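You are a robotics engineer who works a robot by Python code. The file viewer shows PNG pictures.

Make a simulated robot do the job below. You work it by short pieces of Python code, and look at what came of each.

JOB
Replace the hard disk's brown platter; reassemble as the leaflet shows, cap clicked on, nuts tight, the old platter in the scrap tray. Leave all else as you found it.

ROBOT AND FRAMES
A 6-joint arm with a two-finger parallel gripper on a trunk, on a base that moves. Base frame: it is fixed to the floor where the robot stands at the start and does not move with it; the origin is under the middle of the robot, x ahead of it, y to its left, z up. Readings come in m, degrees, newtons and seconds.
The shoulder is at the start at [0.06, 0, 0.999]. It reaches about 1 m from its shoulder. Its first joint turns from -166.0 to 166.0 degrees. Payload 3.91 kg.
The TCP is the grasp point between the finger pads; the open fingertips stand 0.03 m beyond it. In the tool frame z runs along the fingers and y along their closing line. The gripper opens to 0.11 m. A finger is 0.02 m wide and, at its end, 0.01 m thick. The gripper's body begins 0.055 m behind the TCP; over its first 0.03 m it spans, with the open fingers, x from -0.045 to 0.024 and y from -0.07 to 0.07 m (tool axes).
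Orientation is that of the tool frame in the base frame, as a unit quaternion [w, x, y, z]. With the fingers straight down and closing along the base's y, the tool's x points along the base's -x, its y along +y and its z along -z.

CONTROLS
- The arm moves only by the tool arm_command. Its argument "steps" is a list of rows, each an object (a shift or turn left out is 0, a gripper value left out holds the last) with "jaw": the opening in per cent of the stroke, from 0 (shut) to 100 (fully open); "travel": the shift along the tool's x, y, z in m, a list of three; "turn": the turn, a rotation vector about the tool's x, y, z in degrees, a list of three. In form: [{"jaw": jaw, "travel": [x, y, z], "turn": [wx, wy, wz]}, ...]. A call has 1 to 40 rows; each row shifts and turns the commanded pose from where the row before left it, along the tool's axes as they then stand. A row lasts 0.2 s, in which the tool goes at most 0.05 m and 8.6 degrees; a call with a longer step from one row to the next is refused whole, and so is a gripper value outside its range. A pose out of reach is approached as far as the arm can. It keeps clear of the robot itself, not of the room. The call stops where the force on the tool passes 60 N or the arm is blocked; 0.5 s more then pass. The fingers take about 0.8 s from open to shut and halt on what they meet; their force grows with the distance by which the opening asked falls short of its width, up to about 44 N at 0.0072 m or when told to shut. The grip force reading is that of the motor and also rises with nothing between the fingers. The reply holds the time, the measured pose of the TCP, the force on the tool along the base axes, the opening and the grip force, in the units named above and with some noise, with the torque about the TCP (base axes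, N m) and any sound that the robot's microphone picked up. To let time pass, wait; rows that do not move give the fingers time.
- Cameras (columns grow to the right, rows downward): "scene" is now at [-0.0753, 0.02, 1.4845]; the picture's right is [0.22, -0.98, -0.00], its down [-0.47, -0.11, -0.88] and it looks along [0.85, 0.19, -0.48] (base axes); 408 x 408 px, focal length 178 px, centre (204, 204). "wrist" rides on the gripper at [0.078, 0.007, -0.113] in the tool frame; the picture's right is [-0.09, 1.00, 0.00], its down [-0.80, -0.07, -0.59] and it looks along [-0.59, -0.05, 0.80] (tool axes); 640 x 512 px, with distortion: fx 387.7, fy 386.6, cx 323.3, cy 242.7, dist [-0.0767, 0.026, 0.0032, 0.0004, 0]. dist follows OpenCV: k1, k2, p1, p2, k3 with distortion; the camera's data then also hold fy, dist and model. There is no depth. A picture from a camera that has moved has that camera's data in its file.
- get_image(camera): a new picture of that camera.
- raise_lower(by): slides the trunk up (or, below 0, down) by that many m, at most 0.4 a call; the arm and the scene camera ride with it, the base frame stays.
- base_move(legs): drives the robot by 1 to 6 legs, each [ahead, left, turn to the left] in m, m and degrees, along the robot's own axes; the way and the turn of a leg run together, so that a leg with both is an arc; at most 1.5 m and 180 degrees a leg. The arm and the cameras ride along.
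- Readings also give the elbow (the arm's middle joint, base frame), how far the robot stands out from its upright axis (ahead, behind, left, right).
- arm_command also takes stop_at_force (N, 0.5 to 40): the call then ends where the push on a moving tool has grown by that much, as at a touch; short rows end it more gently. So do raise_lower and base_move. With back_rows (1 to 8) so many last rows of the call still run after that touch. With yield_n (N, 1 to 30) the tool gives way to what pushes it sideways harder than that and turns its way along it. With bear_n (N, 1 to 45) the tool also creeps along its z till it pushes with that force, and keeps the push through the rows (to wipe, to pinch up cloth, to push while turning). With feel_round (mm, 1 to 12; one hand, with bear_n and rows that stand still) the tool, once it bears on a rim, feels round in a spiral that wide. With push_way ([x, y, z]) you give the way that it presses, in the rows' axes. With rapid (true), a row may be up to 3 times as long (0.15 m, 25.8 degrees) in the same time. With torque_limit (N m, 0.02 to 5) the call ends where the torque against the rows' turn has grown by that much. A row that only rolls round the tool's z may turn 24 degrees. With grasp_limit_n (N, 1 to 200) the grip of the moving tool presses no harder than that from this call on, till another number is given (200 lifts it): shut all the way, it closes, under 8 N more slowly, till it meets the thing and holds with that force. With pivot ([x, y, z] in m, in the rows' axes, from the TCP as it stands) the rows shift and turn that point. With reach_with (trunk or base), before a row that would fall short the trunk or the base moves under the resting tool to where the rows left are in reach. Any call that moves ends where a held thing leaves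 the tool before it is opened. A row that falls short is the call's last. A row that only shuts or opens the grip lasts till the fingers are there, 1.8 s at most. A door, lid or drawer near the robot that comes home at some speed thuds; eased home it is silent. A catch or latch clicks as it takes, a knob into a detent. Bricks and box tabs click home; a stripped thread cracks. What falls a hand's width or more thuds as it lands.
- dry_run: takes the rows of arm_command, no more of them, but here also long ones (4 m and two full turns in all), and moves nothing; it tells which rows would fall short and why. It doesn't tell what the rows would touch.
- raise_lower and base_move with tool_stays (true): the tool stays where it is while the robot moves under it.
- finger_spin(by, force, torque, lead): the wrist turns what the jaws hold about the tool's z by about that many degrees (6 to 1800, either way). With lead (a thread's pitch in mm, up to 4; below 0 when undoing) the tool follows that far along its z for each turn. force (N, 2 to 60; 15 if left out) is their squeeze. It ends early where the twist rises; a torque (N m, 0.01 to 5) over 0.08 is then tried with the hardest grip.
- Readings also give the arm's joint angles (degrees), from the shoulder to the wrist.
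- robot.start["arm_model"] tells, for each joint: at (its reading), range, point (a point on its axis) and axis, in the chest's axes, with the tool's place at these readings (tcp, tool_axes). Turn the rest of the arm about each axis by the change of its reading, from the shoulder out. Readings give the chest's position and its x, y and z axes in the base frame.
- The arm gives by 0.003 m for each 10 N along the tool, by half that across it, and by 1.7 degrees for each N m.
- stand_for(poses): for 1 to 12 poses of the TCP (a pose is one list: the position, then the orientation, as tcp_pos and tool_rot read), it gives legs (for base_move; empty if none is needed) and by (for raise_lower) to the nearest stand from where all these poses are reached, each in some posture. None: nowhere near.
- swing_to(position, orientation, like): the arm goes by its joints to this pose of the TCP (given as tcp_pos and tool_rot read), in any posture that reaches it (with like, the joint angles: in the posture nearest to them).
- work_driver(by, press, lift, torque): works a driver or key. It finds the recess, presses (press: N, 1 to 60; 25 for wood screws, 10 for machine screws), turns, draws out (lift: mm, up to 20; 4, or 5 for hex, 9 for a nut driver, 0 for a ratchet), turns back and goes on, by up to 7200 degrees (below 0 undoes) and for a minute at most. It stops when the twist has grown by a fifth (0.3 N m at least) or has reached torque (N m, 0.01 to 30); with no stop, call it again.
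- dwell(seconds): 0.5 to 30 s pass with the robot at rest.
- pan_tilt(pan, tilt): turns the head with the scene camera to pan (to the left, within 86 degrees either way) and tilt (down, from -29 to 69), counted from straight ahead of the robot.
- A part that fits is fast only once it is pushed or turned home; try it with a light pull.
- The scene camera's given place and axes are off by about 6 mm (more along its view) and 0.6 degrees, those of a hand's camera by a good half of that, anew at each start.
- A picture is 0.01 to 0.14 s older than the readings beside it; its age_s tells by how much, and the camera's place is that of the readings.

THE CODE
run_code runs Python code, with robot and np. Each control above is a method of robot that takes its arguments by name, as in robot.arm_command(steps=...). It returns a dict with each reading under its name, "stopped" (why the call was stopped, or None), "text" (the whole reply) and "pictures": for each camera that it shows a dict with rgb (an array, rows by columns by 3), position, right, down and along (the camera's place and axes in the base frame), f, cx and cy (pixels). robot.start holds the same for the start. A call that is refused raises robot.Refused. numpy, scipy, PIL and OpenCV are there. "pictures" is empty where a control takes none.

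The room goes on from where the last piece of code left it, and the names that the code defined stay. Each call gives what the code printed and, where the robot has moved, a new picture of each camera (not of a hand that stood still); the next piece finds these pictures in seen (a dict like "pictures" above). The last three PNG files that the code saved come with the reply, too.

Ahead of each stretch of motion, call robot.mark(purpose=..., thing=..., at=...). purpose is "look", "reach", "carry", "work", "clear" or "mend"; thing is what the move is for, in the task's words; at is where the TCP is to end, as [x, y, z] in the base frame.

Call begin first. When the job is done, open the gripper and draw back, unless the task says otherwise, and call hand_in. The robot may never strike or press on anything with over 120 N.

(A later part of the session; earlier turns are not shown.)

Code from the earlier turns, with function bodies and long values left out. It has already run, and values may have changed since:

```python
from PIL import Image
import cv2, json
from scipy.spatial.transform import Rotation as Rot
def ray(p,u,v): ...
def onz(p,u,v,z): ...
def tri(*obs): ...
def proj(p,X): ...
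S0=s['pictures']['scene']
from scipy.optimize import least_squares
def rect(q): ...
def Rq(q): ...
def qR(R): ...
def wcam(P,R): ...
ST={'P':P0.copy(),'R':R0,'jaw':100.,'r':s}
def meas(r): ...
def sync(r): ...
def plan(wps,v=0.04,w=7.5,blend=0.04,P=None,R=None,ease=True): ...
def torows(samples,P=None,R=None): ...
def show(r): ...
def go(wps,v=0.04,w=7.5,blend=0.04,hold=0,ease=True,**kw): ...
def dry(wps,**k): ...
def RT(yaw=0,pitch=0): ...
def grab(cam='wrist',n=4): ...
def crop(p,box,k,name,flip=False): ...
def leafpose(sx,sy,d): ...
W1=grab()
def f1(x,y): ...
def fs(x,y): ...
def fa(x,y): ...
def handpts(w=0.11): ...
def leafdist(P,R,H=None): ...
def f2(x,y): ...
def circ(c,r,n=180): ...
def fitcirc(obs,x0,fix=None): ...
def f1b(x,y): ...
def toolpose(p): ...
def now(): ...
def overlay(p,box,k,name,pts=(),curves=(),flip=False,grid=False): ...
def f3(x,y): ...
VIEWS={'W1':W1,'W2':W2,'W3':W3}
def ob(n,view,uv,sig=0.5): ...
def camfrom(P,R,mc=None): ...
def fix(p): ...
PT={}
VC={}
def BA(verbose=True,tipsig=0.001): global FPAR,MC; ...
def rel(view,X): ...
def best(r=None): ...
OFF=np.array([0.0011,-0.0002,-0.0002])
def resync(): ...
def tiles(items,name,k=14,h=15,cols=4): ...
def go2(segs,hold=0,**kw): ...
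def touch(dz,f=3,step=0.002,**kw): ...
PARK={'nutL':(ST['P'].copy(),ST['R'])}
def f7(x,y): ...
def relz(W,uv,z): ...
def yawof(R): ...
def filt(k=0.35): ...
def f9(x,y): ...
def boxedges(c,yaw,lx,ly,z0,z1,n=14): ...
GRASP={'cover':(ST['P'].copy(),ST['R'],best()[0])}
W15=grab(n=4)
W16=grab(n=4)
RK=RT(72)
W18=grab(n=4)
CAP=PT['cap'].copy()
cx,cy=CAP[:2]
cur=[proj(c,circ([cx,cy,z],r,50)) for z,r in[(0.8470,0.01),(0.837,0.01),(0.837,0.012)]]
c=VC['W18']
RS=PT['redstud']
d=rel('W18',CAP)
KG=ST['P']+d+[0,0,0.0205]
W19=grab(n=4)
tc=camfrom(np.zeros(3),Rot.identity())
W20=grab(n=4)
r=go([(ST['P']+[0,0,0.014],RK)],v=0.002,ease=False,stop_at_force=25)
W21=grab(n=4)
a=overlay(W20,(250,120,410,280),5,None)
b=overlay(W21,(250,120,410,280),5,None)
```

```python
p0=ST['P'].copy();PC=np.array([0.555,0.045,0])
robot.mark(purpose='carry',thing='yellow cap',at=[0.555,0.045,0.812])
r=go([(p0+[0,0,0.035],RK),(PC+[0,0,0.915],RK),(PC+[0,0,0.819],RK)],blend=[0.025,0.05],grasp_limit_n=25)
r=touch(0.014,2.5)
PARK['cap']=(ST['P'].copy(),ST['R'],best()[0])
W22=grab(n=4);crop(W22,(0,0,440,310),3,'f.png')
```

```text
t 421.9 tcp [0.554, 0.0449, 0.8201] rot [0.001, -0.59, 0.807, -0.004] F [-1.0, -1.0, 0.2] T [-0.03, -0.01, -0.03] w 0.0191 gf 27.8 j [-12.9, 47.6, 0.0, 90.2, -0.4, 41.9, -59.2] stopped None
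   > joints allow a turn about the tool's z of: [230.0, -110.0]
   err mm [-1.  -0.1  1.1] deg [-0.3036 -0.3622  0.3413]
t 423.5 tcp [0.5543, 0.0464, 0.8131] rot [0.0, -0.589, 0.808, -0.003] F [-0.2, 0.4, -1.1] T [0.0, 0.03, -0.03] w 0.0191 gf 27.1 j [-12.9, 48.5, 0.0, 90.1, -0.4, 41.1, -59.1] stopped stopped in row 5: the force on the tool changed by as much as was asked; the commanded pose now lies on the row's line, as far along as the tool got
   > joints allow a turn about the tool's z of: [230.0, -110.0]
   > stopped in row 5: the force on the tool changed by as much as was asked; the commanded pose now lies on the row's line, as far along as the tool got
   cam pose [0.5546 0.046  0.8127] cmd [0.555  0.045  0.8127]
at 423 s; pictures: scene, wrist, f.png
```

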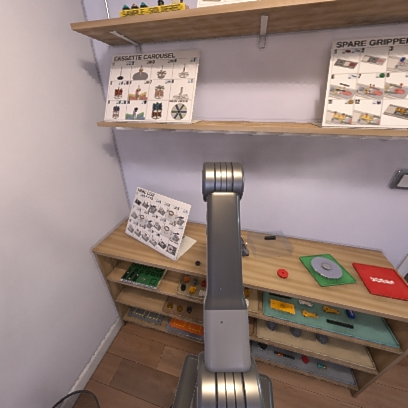

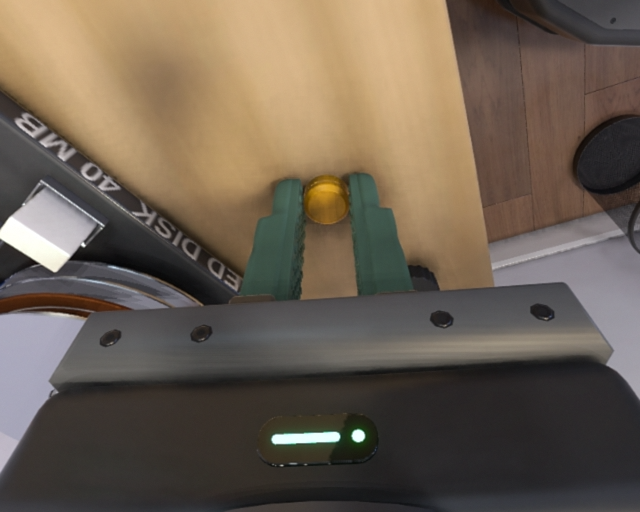

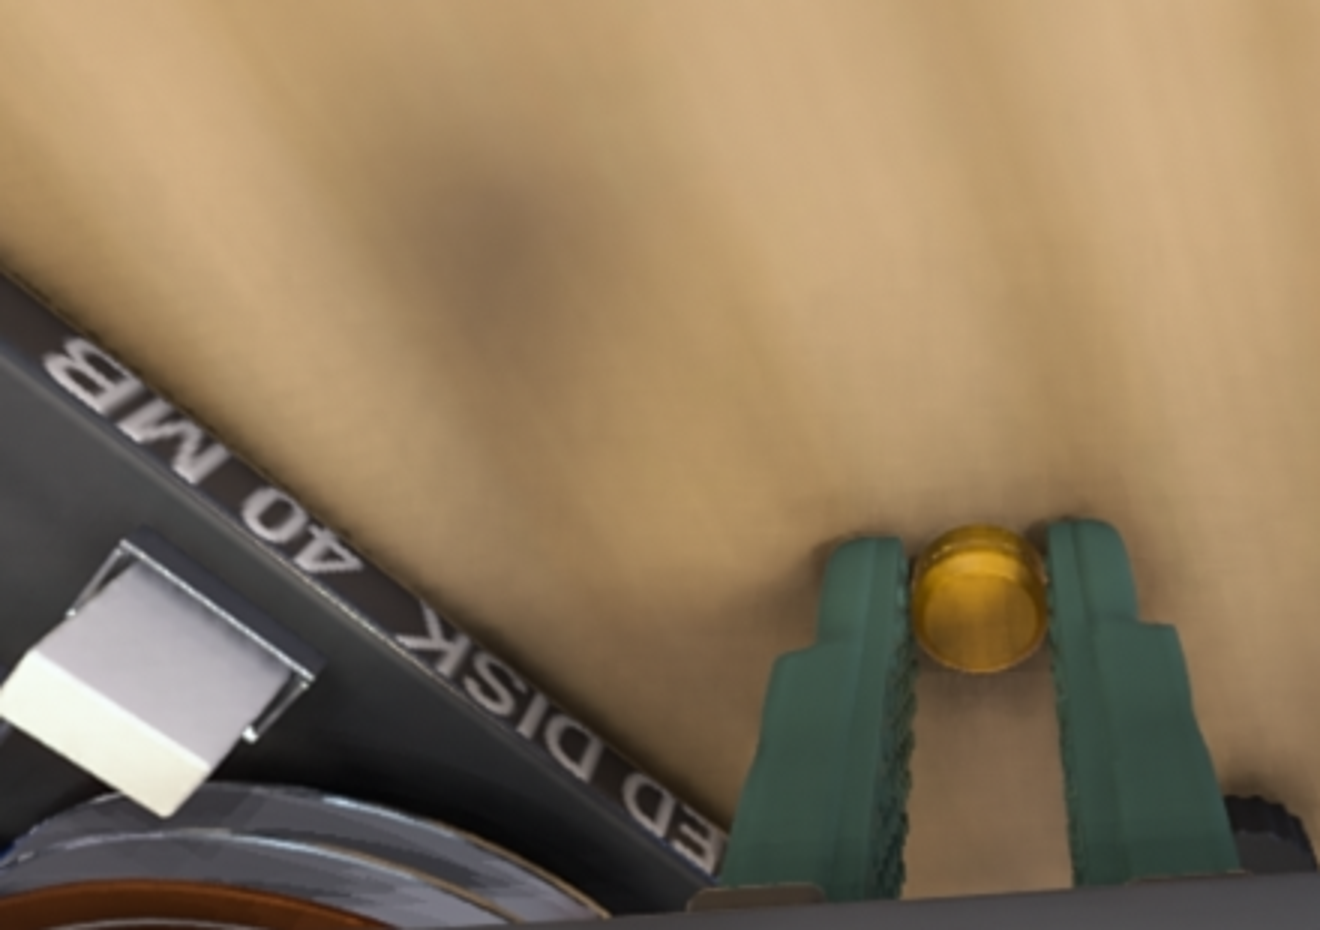

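```python
from scipy.ndimage import map_coordinates,gaussian_filter
def fingermask(w):
    tc=camfrom(np.zeros(3),Rot.identity());m=np.zeros((512,640),np.uint8)
    for sg in(-1,1):
        pts=[[x,sg*(w/2+y),z] for x in(-.0115,.0115) for y,z in((-0.0005,.032),(.013,.032),(.013,0.005),(.018,0.004),(.020,-.055),(-0.0005,-.055))]
        h=cv2.convexHull(proj(tc,pts).round().astype(np.int32));cv2.fillConvexPoly(m,h,1)
    cv2.fillConvexPoly(m,np.array([[0,310],[640,272],[640,512],[0,512]],np.int32),1)
    return m
def edges(c,X,rng=4,mask=None,thr=6,closed=True):
    U=proj(c,X);T=np.roll(U,-1,0)-np.roll(U,1,0) if closed else np.gradient(U,axis=0);T/=np.linalg.norm(T,axis=1)[:,None];N=np.stack([T[:,1],-T[:,0]],1)
    I=c['rgb'].astype(float);ss=np.arange(-rng,rng+.01,0.25);out=[]
    for i,(u,n,t) in enumerate(zip(U,N,T)):
        if not(rng+2<u[0]<637-rng and rng+2<u[1]<509-rng): continue
        if mask is not None and mask[int(u[1]),int(u[0])]: continue
        prof=np.mean([np.stack([map_coordinates(I[...,k],[(u+j*t)[1]+ss*n[1],(u+j*t)[0]+ss*n[0]],order=1) for k in range(3)],1) for j in(-1,0,1)],0)
        g=np.linalg.norm(gaussian_filter(prof,(2,0),order=(1,0),mode='nearest'),axis=1)*4
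        k=g.argmax()
        if g[k]<thr or k in(0,len(g)-1): continue
        dk=0.5*(g[k-1]-g[k+1])/(g[k-1]-2*g[k]+g[k+1])
        out.append((i,u+n*(ss[k]+dk*.25),n))
    return out
def ring(q,n=120):
    t=np.linspace(0,2*np.pi,n,endpoint=False)
    R=Rot.from_rotvec([q[4],q[5],0]) if len(q)>4 else Rot.identity()
    return np.array(q[:3])+R.apply(q[3]*np.stack([np.cos(t),np.sin(t),0*t],1))
def fitring(cams,q0,free,rng=4,n=120,it=3,sel=None,verbose=True):
    q=np.array(q0,float)
    for k in range(it):
        E=[(c,[e for e in edges(c,ring(q,n),rng if k==0 else 2.5,m) if sel is None or sel(e[0]*360/n)]) for c,m in cams]
        def res(x):
            p=q.copy();p[free]=x;X=ring(p,n);o=[]
            for c,es in E:
                if es:
                    U=proj(c,X[[e[0] for e in es]]);o+=[(U[j]-e[1])@e[2] for j,e in enumerate(es)]
            return np.array(o)
        r=least_squares(res,q[free],x_scale=0.001,loss='cauchy',f_scale=0.5);q[free]=r.x
    if verbose: print('ring',q,'n',len(r.fun),'med',np.median(np.abs(r.fun)).round(2))
    return q,E
VIEWS['W16']=W16
BA(False)
CS=[(VC['W13'],fingermask(.064)),(VC['W14'],fingermask(.064)),(fix(W15),fingermask(.074)),(VC['W18'],fingermask(.034)),(VC['W19'],fingermask(.034)),(VC['W7'],fingermask(.04)),(VC['W1'],fingermask(.11)),(VC['W2'],fingermask(.11)),(VC['W4'],fingermask(.04))]
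RS=PT['redstud'];print(RS)
qP,E=fitring(CS,[RS[0],RS[1],0.836,0.065],[0,1,2,3])
for c in CS: fitring([c],qP,[0,1,3])
```

```text
mount mm [ 6.6591 -0.1013 -4.7409] deg [ 0.0561 -0.4656  0.195 ] sd [0.538  0.3359 0.9087] [0.0923 0.1633 0.0808] finger [0.0095 0.0304 0.001 ] rms 0.5902434287962419
[0.6868 0.0784 0.849 ]
ring [0.687  0.0786 0.8359 0.0651] n 733 med 0.44
ring [0.6872 0.0785 0.8359 0.0649] n 94 med 0.18
ring [0.6871 0.0785 0.8359 0.0652] n 80 med 0.26
ring [0.6875 0.0774 0.8359 0.065 ] n 95 med 0.23
ring [0.6869 0.0787 0.8359 0.065 ] n 72 med 0.13
ring [0.6869 0.0792 0.8359 0.0651] n 52 med 0.23
ring [0.6868 0.0792 0.8359 0.0652] n 82 med 0.11
ring [0.687  0.0787 0.8359 0.0652] n 94 med 0.18
ring [0.6871 0.0784 0.8359 0.0653] n 112 med 0.27
ring [0.6869 0.0787 0.8359 0.0649] n 58 med 0.2
at 423 s; pictures: none, as the robot has not moved
```

```python
HUB=np.array([0.687,0.0786,0.836])
robot.mark(purpose='clear',thing='yellow cap',at=[0.555,0.045,0.86])
r=robot.arm_command(steps=[{'jaw':28}]);ST['jaw']=28.
ex=RK.apply([-1,0,0]);ey=RK.apply([0,1,0]);print(ex,ey)
g=HUB+OFF+ex*0.050;g[2]=0.861
robot.mark(purpose='reach',thing='top platter',at=[float(x) for x in g-ex*0.005])
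wp=[(ST['P']+[0,0,0.115],RK,50),(g+[0,0,0.065],RK,100),(g+[0,0,0.012],RK,100)]
print([round(float(leafdist(p,r)),3) for p,r,j in plan(wp)])
r=go(wp,blend=[0.05,0.03],hold=1)
W23=grab(n=4);c=fix(W23);VIEWS['W23']=W23
q,E=fitring([(c,fingermask(.11))],qP,[0,1,3]);Pc,Rc=toolpose(W23)
print('disc in tool frame',Rc.inv().apply(q[:3]-Pc),np.degrees((Rc*RK.inv()).as_rotvec()))
overlay(W23,(140,0,520,300),3.6,'f.png',curves=[proj(c,ring(q,180))])
```

```text
[0.309  0.9511 0.    ] [-0.9511  0.309   0.    ]
[0.184, 0.184, 0.18, 0.155, 0.127, 0.099, 0.072, 0.061, 0.061]
t 426.4 tcp [0.7025, 0.1263, 0.8727] rot [0.0, -0.589, 0.808, -0.004] F [-0.5, -0.1, -0.5] T [0.0, 0.01, 0.0] w 0.1099 gf 0.1 j [-17.1, 58.1, 0.0, 55.5, -0.5, 66.1, -55.1] stopped None
   > joints allow a turn about the tool's z of: [220.0, -110.0]
   err mm [-1.0508  0.3472 -0.3   ] deg [-0.3709 -0.2694  0.1811]
ring [0.6872 0.079  0.8359 0.0646] n 73 med 0.18
disc in tool frame [0.0494 0.0003 0.0365] [-0.3849 -0.3929  0.3811]
at 426 s; pictures: scene, wrist, f.png
```

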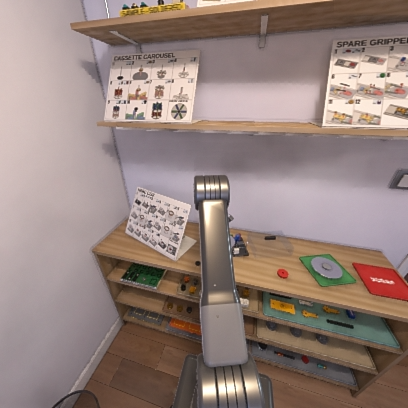

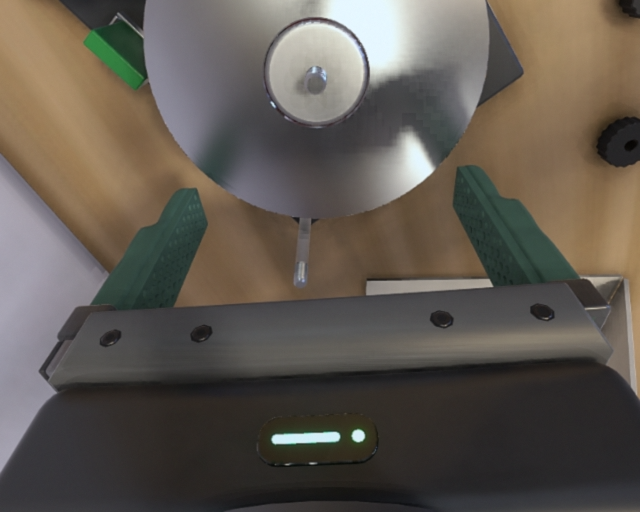

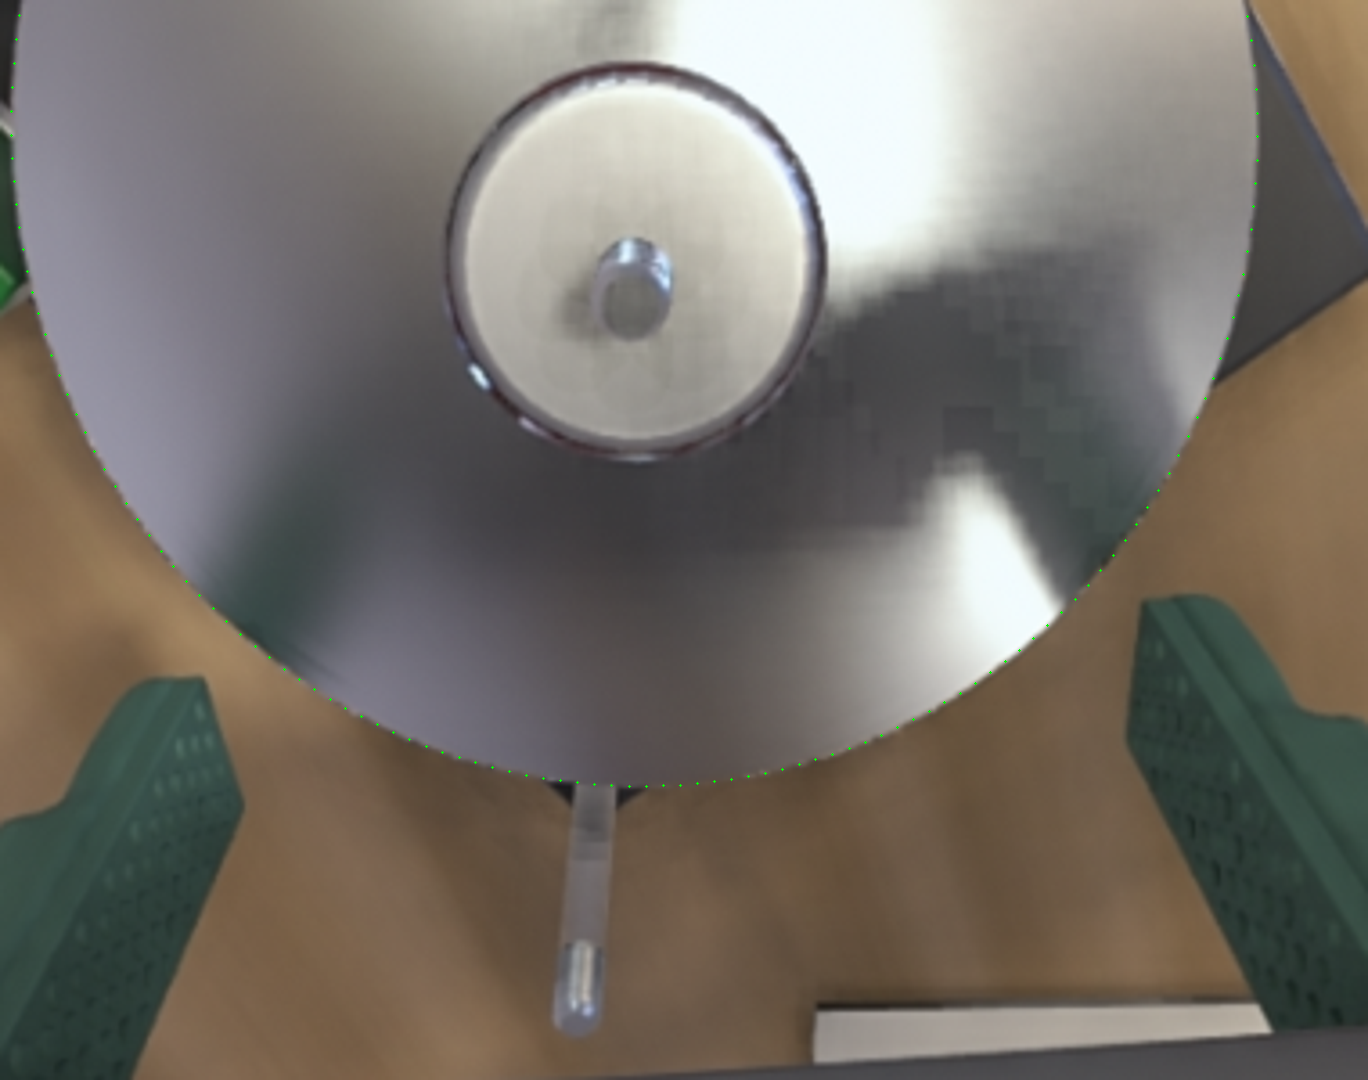

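```python
p=ST['P']+ey*0.0003
r=go([(p-[0,0,0.0115]-ex*0.002,RK)],v=0.006)
r=go([(ST['P']-ex*0.006,RK)],v=0.001,ease=False,stop_at_force=2.0)
if r['stopped']: resync()
W24=grab(n=4);c=fix(W24)
def disc(W,w=.11,q0=None,free=[0,1,2],name='f.png',rng=4,sel=None):
    c=fix(W);Pc,Rc=toolpose(W)
    q,E=fitring([(c,fingermask(w))],qP if q0 is None else q0,free,rng=rng,sel=sel)
    print('disc in tool frame',Rc.inv().apply(q[:3]-Pc),'tool',Pc,np.degrees((Rc*RK.inv()).as_rotvec()))
    if name: overlay(W,(120,0,530,290),3.4,name,curves=[proj(c,ring(q,180))])
    return q
q=disc(W24,free=[0,1,3])
```

```text
t 427.3 tcp [0.7005, 0.1247, 0.8614] rot [0.0, -0.589, 0.808, -0.004] F [-0.1, -0.1, -0.1] T [0.0, -0.01, 0.01] w 0.1099 gf 0.0 j [-16.9, 58.8, 0.0, 56.3, -0.5, 64.6, -55.3] stopped None
   > joints allow a turn about the tool's z of: [220.0, -110.0]
   err mm [-2.1475  0.5566 -0.1   ] deg [-0.3709 -0.2694  0.1811]
t 429.2 tcp [0.6998, 0.1209, 0.8624] rot [0.001, -0.59, 0.808, -0.004] F [0.5, 0.4, -0.2] T [0.02, -0.02, 0.0] w 0.1099 gf 0.1 j [-16.6, 58.5, 0.0, 56.7, -0.4, 64.5, -55.5] stopped stopped in row 7: the force on the tool changed by as much as was asked; the commanded pose now lies on the row's line, as far along as the tool got
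   > joints allow a turn about the tool's z of: [220.0, -110.0]
   > stopped in row 7: the force on the tool changed by as much as was asked; the commanded pose now lies on the row's line, as far along as the tool got
   err mm [-0.9934  2.4629  0.9   ] deg [-0.3033 -0.362   0.2737]
ring [0.6862 0.0788 0.8359 0.065 ] n 73 med 0.15
disc in tool frame [ 0.0439 -0.0001  0.0262] tool [0.6992 0.1208 0.8619] [-0.3557 -0.3614  0.4016]
at 429 s; pictures: scene, wrist, f.png
```

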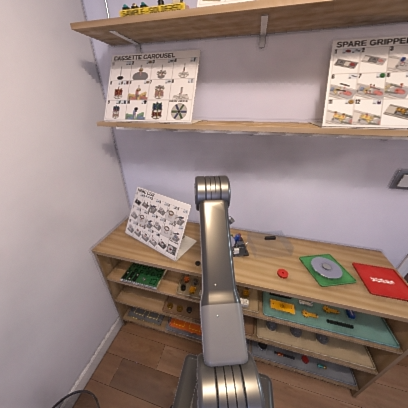

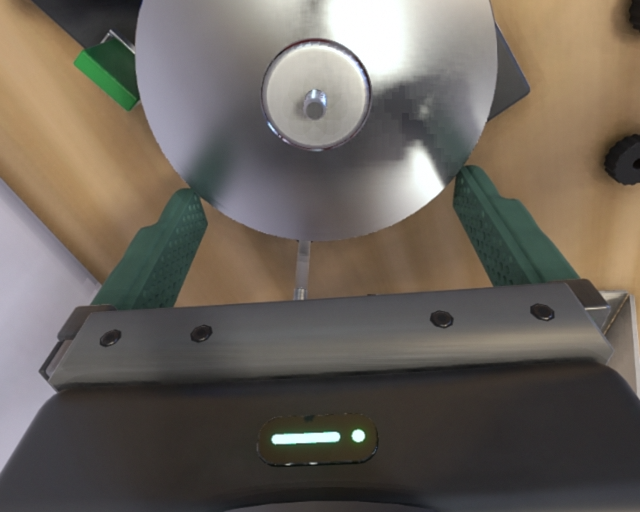

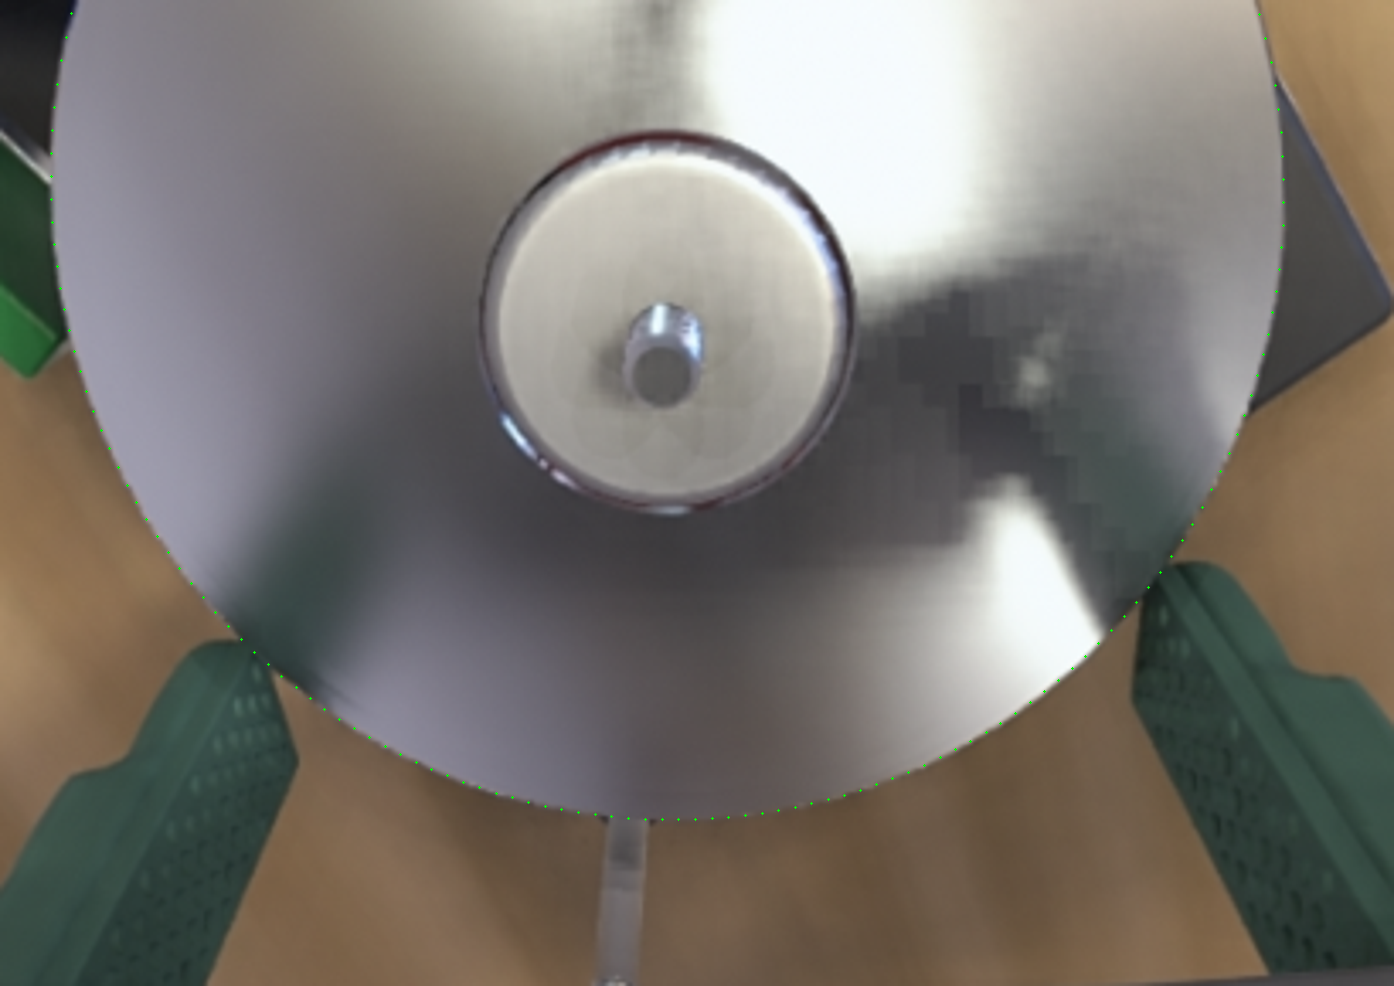

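```python
robot.mark(purpose='carry',thing='top platter',at=[0.589,-0.183,0.82])
Z={'travel':[0,0,0]}
r=robot.arm_command(steps=[{'jaw':0},Z,Z,Z,Z],grasp_limit_n=20);ST['jaw']=0.;show(r);ST['r']=r
W25=grab(n=4);q=disc(W25,w=r['gripper_width'],free=[0,1,3])
```

```text
t 430.6 tcp [0.7012, 0.1251, 0.8619] rot [0.005, -0.589, 0.808, 0.001] F [3.8, 10.3, 0.3] T [0.26, -0.16, 0.04] w 0.1027 gf 15.8 j [-16.6, 58.6, 0.0, 56.2, 0.3, 64.6, -55.7] stopped None
   > mean force: [1.89, 5.12, 0.36]
   > joints allow a turn about the tool's z of: [220.0, -110.0]
ring [0.6872 0.0778 0.8359 0.0647] n 68 med 0.18
disc in tool frame [0.0487 0.     0.025 ] tool [0.7019 0.1241 0.8613] [ 0.3691 -0.4092  0.2715]
at 431 s; pictures: scene, wrist, f.png
```

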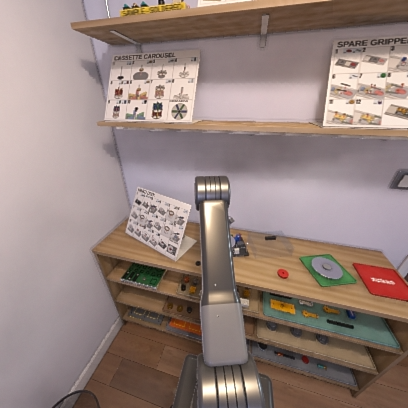

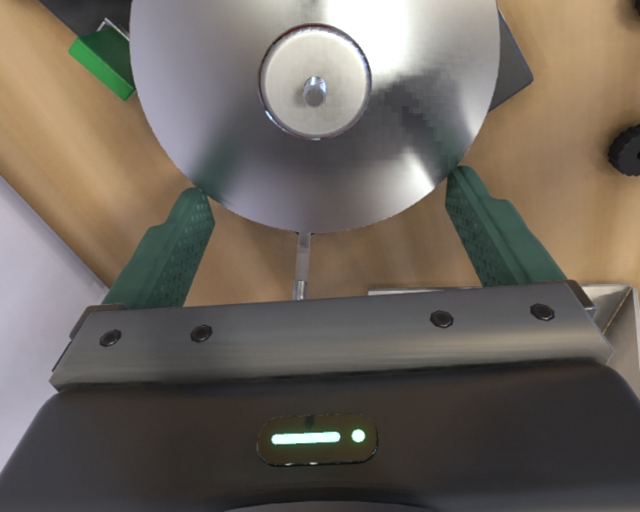

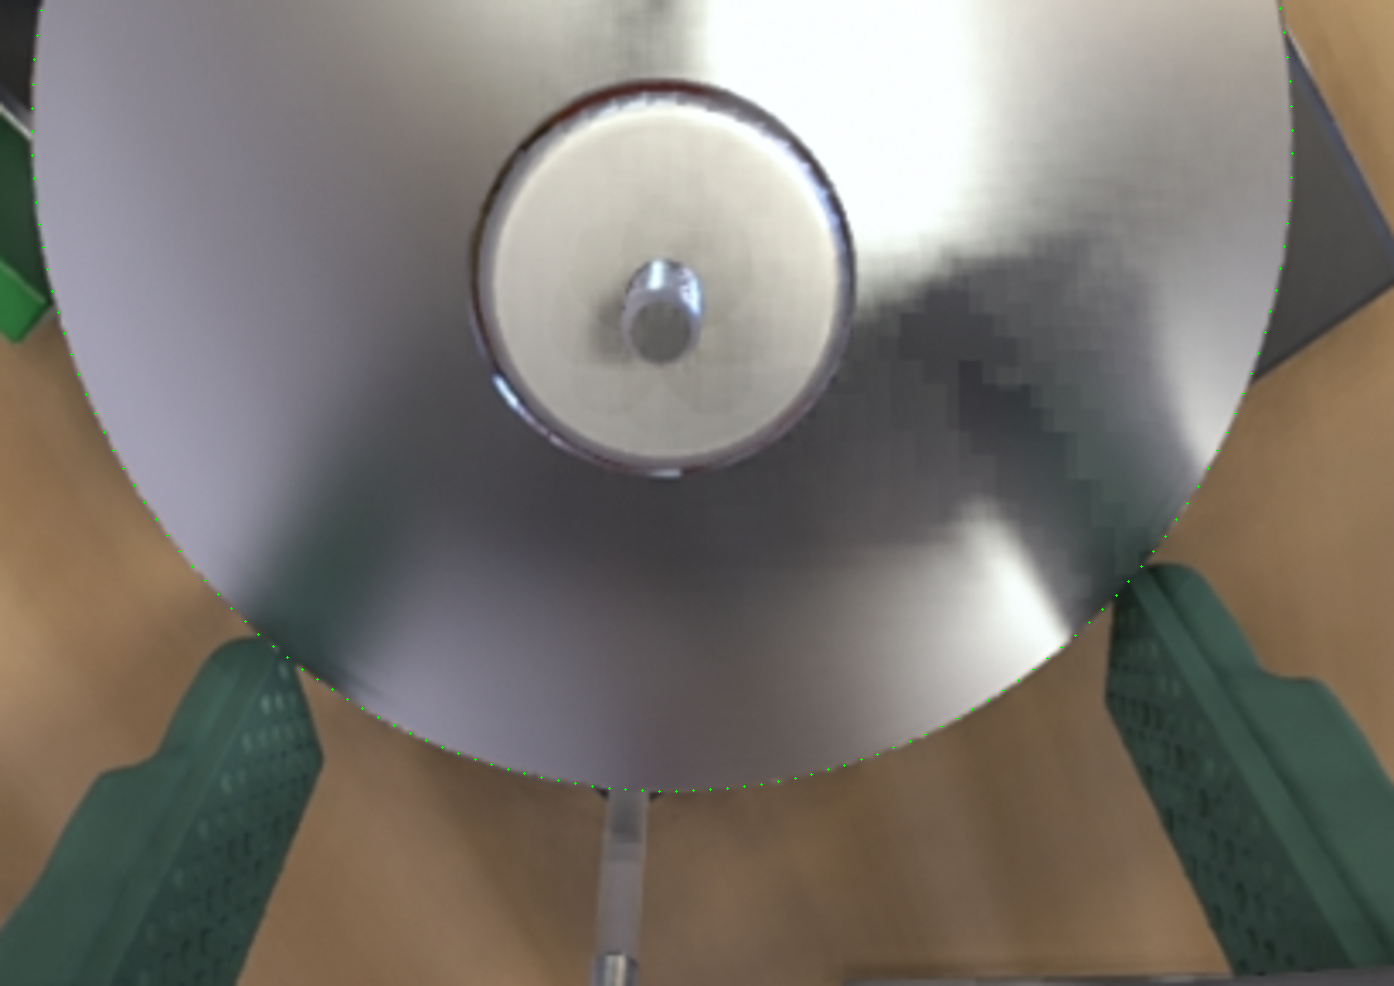

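```python
robot.mark(purpose='mend',thing='top platter',at=[float(x) for x in ST['P']])
r=robot.arm_command(steps=[{'jaw':100},Z]);ST['jaw']=100.;show(r);ST['r']=r
W26=grab(n=4);q=disc(W26,free=[0,1,3],name=None)
tc=camfrom(np.zeros(3),Rot.identity())
def onx(u,v,x):
    o,d=ray(tc,u,v);return o+d*(x-o[0])/d[0]
for x in(0.024,0.02):
    print(x,[onx(u,v,x) for u,v in[(92,313),(566,283),(50,384),(612,358),(55,393),(608,365),(0,470),(639,408)]])
crop(W22,(0,270,640,512),2.4,'f.png')
crop(S0,(295,215,375,300),14,'g.png')
# hub top and hole edge heights
for W in(W18,W21,W24,W26):
    c=fix(W)
    a,_=fitring([(c,None)],[HUB[0],HUB[1],0.836,0.0203],[0,1,3],rng=1.5,it=1,verbose=False)
    b,_=fitring([(c,None)],[HUB[0],HUB[1],0.836,0.018],[0,1,3],rng=1.5,it=1,verbose=False)
    print(a,b,(b-a)*1e3)
crop(W21,(440,220,530,295),14,'h.png')
```

```text
t 432.2 tcp [0.7022, 0.1246, 0.8623] rot [0.006, -0.588, 0.808, 0.001] F [-0.4, 0.7, -0.6] T [-0.01, 0.0, 0.01] w 0.1102 gf 0.1 j [-16.6, 58.7, 0.0, 56.2, 0.4, 64.4, -55.6] stopped None
   > mean force: [1.29, 3.75, -0.01]
   > joints allow a turn about the tool's z of: [220.0, -110.0]
ring [0.6875 0.0777 0.8359 0.0652] n 73 med 0.12
disc in tool frame [0.0477 0.0006 0.0257] tool [0.7025 0.1227 0.8621] [ 0.4641 -0.567   0.0683]
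0.024 [array([ 0.024 , -0.0535, -0.0563]), array([ 0.024 ,  0.0541, -0.0567]), array([ 0.024 , -0.0531, -0.0752]), array([ 0.024 ,  0.0529, -0.0763]), array([ 0.024 , -0.0508, -0.0773]), array([ 0.024 ,  0.0513, -0.0776]), array([ 0.024 , -0.0525, -0.0912]), array([ 0.024 ,  0.0517, -0.0858])]
0.02 [array([ 0.02  , -0.0575, -0.0524]), array([ 0.02  ,  0.0572, -0.0527]), array([ 0.02  , -0.057 , -0.0725]), array([ 0.02  ,  0.0559, -0.0736]), array([ 0.02  , -0.0546, -0.0747]), array([ 0.02  ,  0.0543, -0.075 ]), array([ 0.02  , -0.0564, -0.0895]), array([ 0.02  ,  0.0546, -0.0837])]
[0.6868 0.0783 0.836  0.0202] [0.6868 0.0784 0.836  0.0184] [-0.0118  0.0836  0.     -1.8817]
[0.6868 0.0788 0.836  0.0198] [0.6866 0.0792 0.836  0.0183] [-0.2147  0.4062  0.     -1.5647]
[0.6869 0.0786 0.836  0.0201] [0.6866 0.0787 0.836  0.0181] [-0.3034  0.0561  0.     -1.9306]
[0.687  0.0785 0.836  0.0201] [0.6871 0.0783 0.836  0.0181] [ 0.1007 -0.1482  0.     -1.9952]
at 432 s; pictures: scene, wrist, f.png, g.png, h.png
```

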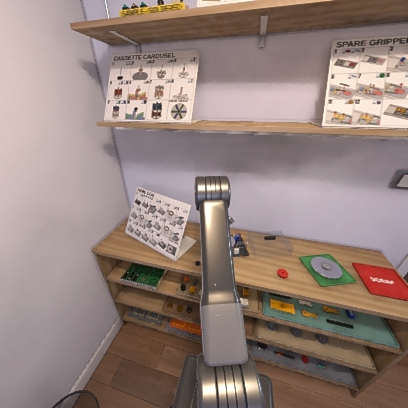

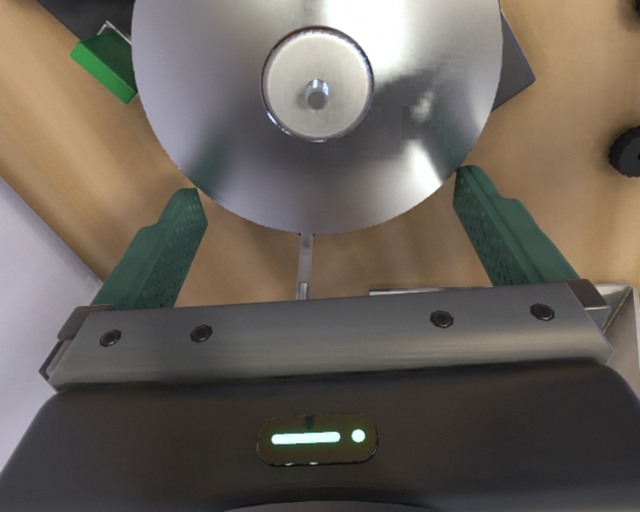

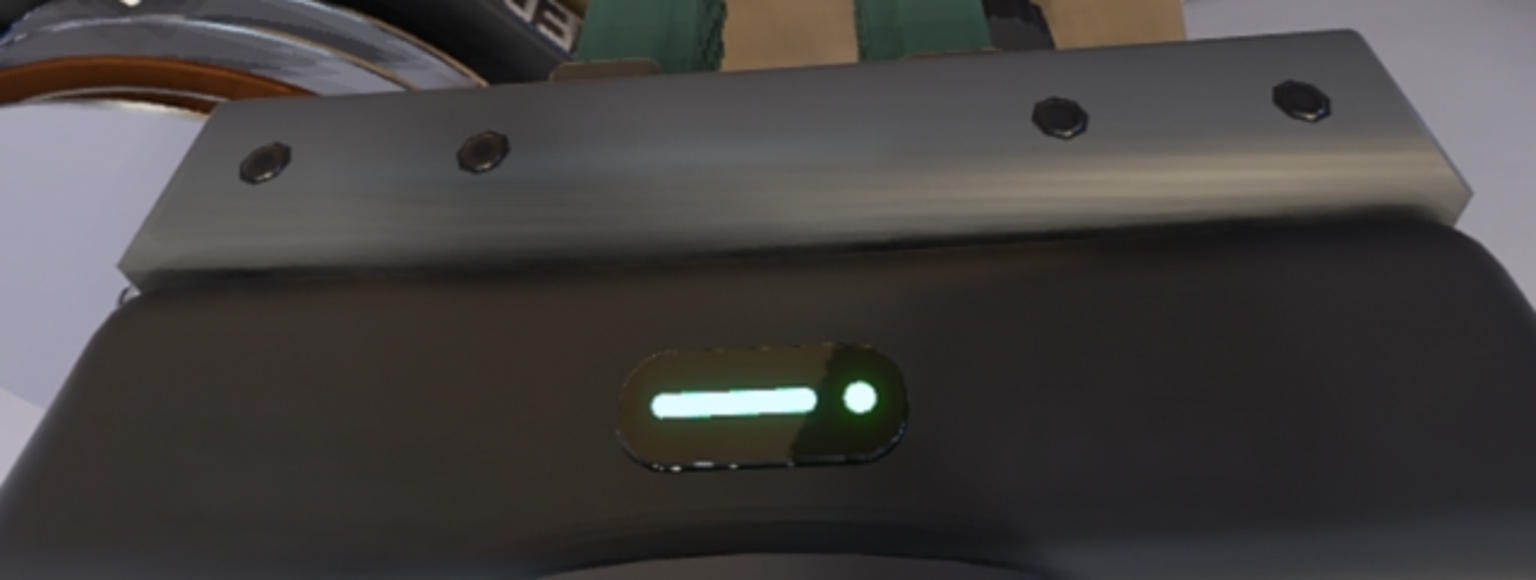

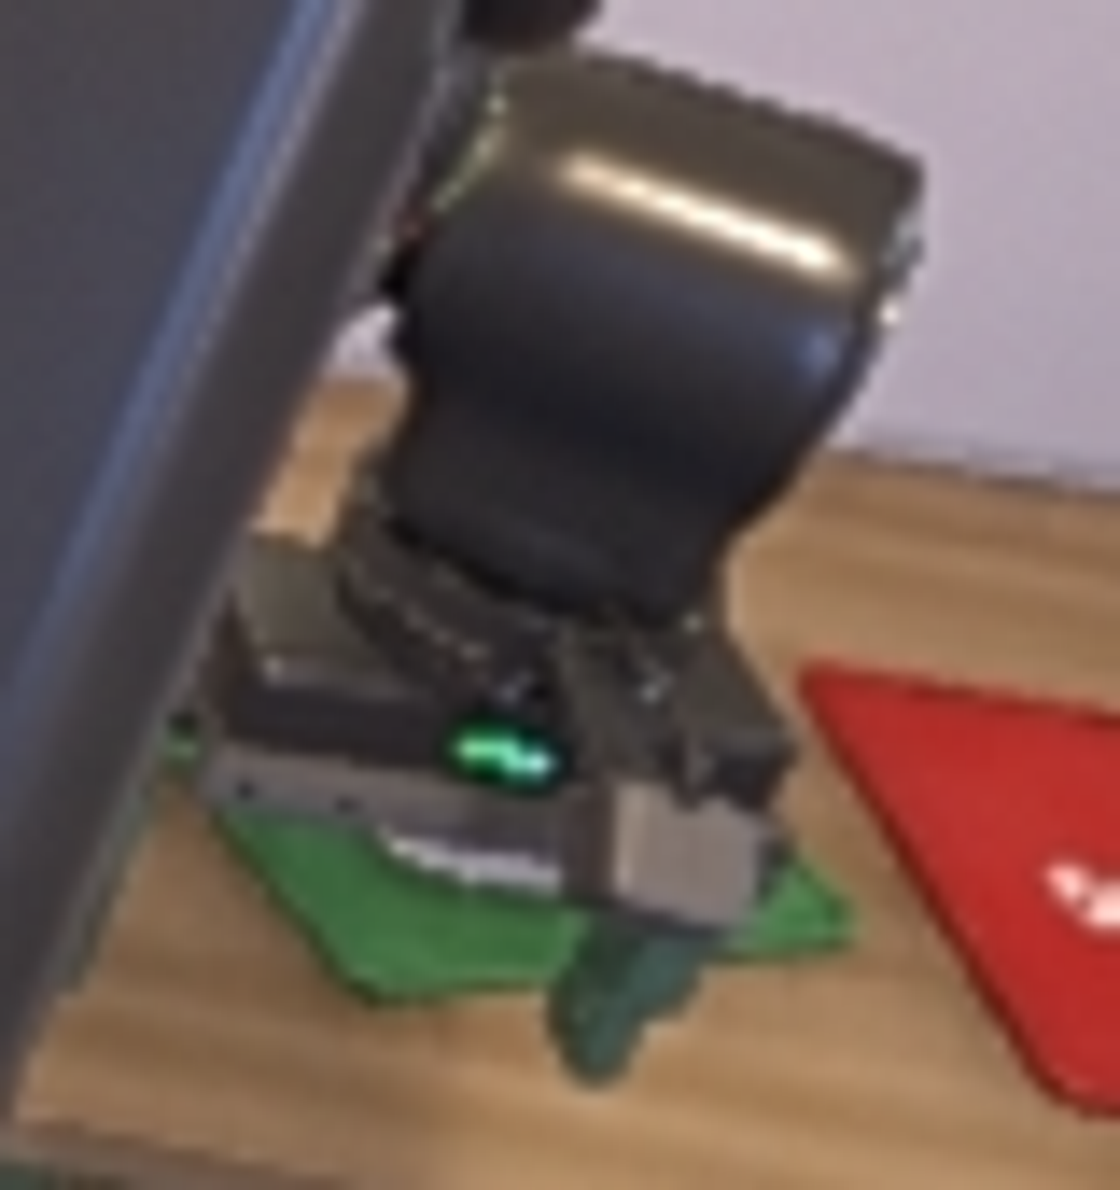

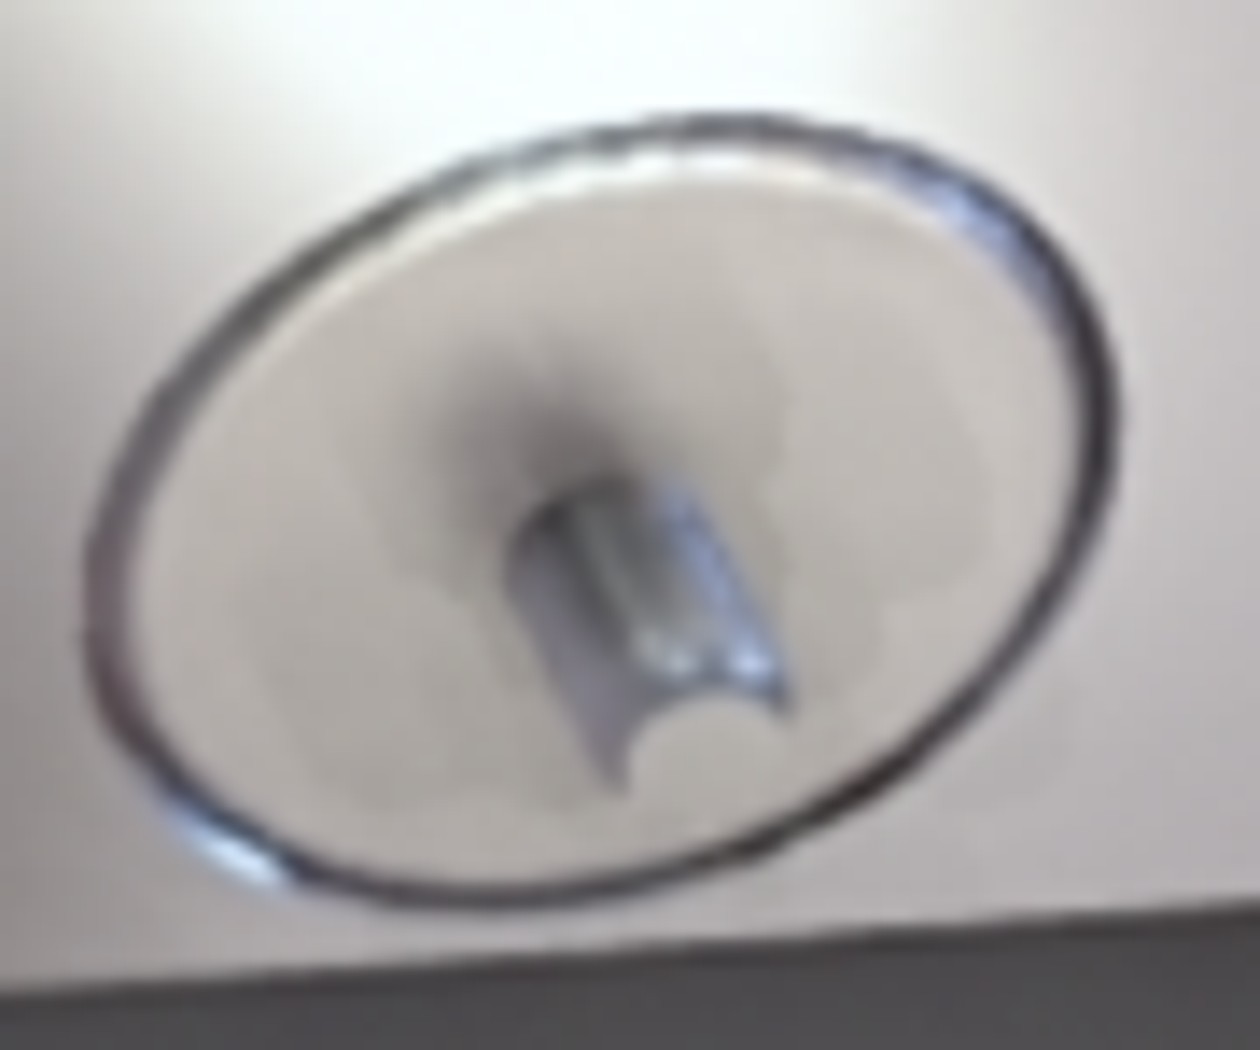

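```python
ZT=0.780
def RP_(a,al):
    a,al=np.radians([a,al]);z=np.array([np.cos(a)*np.cos(al),np.sin(a)*np.cos(al),-np.sin(al)]);x=np.array([np.sin(a),-np.cos(a),0])
    return Rot.from_matrix(np.stack([x,np.cross(z,x),z],1))
TIP=0.0304
def pinchpose(C,a,al,r,z,w):
    """TCP pose that puts the lower pad's tip edge at radius r from axis C, height z"""
    R=RP_(a,al);A=np.array([C[0]-r*np.cos(np.radians(a)),C[1]-r*np.sin(np.radians(a)),z])
    return A-R.apply([0,w/2,TIP]),R
def hand2(w):
    pts=[]
    def box(x0,x1,y0,y1,z0,z1,n=5):
        for x in np.linspace(x0,x1,n):
            for y in np.linspace(y0,y1,n):
                for z in np.linspace(z0,z1,n): pts.append([x,y,z])
    for sg in(-1,1):
        box(-.01,.01,sg*w/2,sg*(w/2+.010),.005,.0304,3);box(-.012,.012,sg*w/2,sg*(w/2+.016),-.055,.005,3)
    nf=len(pts)
    box(-.045,.024,-.056,.056,-.115,-.055);box(.05,.11,-.02,.035,-.145,-.10,3)
    for z in np.linspace(-.255,-.115,5):
        for t in np.linspace(0,6.28,12): pts.append([.052*np.cos(t),.052*np.sin(t),z])
    return np.array(pts),nf
def tableclear(P,R,w):
    H,nf=hand2(w);X=P+R.apply(H);edge=0.4865+0.029*X[:,1]
    on=X[:,0]>edge-0.005
    f=lambda m:round(float((X[m,2]-ZT).min()),4) if m.any() else None
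    idx=np.arange(len(X))
    return f(on&(idx<nf)),f(on&(idx>=nf))
AZ=42
resync()
HUBc=HUB+OFF
P1,R1=pinchpose(HUBc,AZ,30,0.074,0.832,0.013);print(P1,tableclear(P1,R1,.013))
for al,r_,z,w in[(30,.062,.831,.013),(6,.053,.838,.013),(3,.053,.8375,.002),(6,.053,.832,.002),(4,.053,.829,.002)]:
    print(al,r_,z,tableclear(*pinchpose(HUBc,AZ,al,r_,z,w),w))
Rm=RP_(20,60)
wp=[(ST['P']+[0,0,0.065],RK,100),(np.array([0.63,0.04,0.925]),Rm,50),(P1+[-0.01,-0.009,0.018],R1,11.8),(P1,R1,11.8)]
sm=plan(wp,blend=[0.03,0.04,0.01]);print(len(sm),[round(float(leafdist(p,r)),3) for p,r,j in sm])
print(robot.dry_run(steps=torows(sm))['text'])
print(robot.dry_run(steps=torows(plan(wp+[pinchpose(HUBc,AZ,4,.053,.829,.002)])))['text'])
for p,r_,j in sm: print(p+r_.apply([0,j*.00055,TIP]),p+r_.apply([0,-j*.00055,TIP]),round(j))
```

```text
[0.616  0.0134 0.8528] (0.0433, 0.0518)
30 0.062 0.831 (0.0423, 0.0508)
6 0.053 0.838 (0.0447, 0.0177)
3 0.053 0.8375 (0.0429, 0.007)
6 0.053 0.832 (0.0387, 0.0062)
4 0.053 0.829 (0.0348, 0.0001)
14 [0.064, 0.075, 0.097, 0.113, 0.126, 0.133, 0.146, 0.161, 0.176, 0.193, 0.206, 0.211, 0.216, 0.213]
would fall short: row 11, 12, 13 (row 11: joint 6 at its end (1 is at the shoulder); short by 0.011 m and 6.0 degrees; another posture of the arm reaches the last pose; with reach_with the robot looks for a place from which the rows are in reach)
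would fall short: row 11, 12, 13, 14, 15, 16, 17 (row 11: joint 6 at its end (1 is at the shoulder); short by 0.014 m and 7.0 degrees; another posture of the arm reaches the last pose; with reach_with the robot looks for a place from which the rows are in reach)
[0.6513 0.1406 0.8549] [0.756  0.1067 0.8553] 100
[0.6483 0.1315 0.8875] [0.7504 0.1035 0.8914] 96
[0.6427 0.1131 0.8905] [0.7382 0.0968 0.9018] 89
[0.638  0.0958 0.8877] [0.7252 0.0895 0.9052] 81
[0.6339 0.0796 0.8856] [0.7115 0.0817 0.9078] 73
[0.6301 0.0646 0.8843] [0.6972 0.0732 0.9098] 66
[0.6275 0.052  0.8821] [0.6835 0.0648 0.9096] 58
[0.626  0.0421 0.8785] [0.6711 0.0568 0.9067] 50
[0.6255 0.0347 0.8736] [0.6601 0.0494 0.9012] 42
[0.6255 0.0296 0.8676] [0.6506 0.0427 0.8932] 35
[0.6257 0.0262 0.8611] [0.6427 0.0367 0.8832] 27
[0.625  0.0231 0.8552] [0.6351 0.0306 0.8725] 19
[0.6262 0.0227 0.8446] [0.6311 0.0271 0.856 ] 12
[0.6331 0.0289 0.832 ] [0.6379 0.0332 0.8432] 12
at 432 s; pictures: scene, wrist
```

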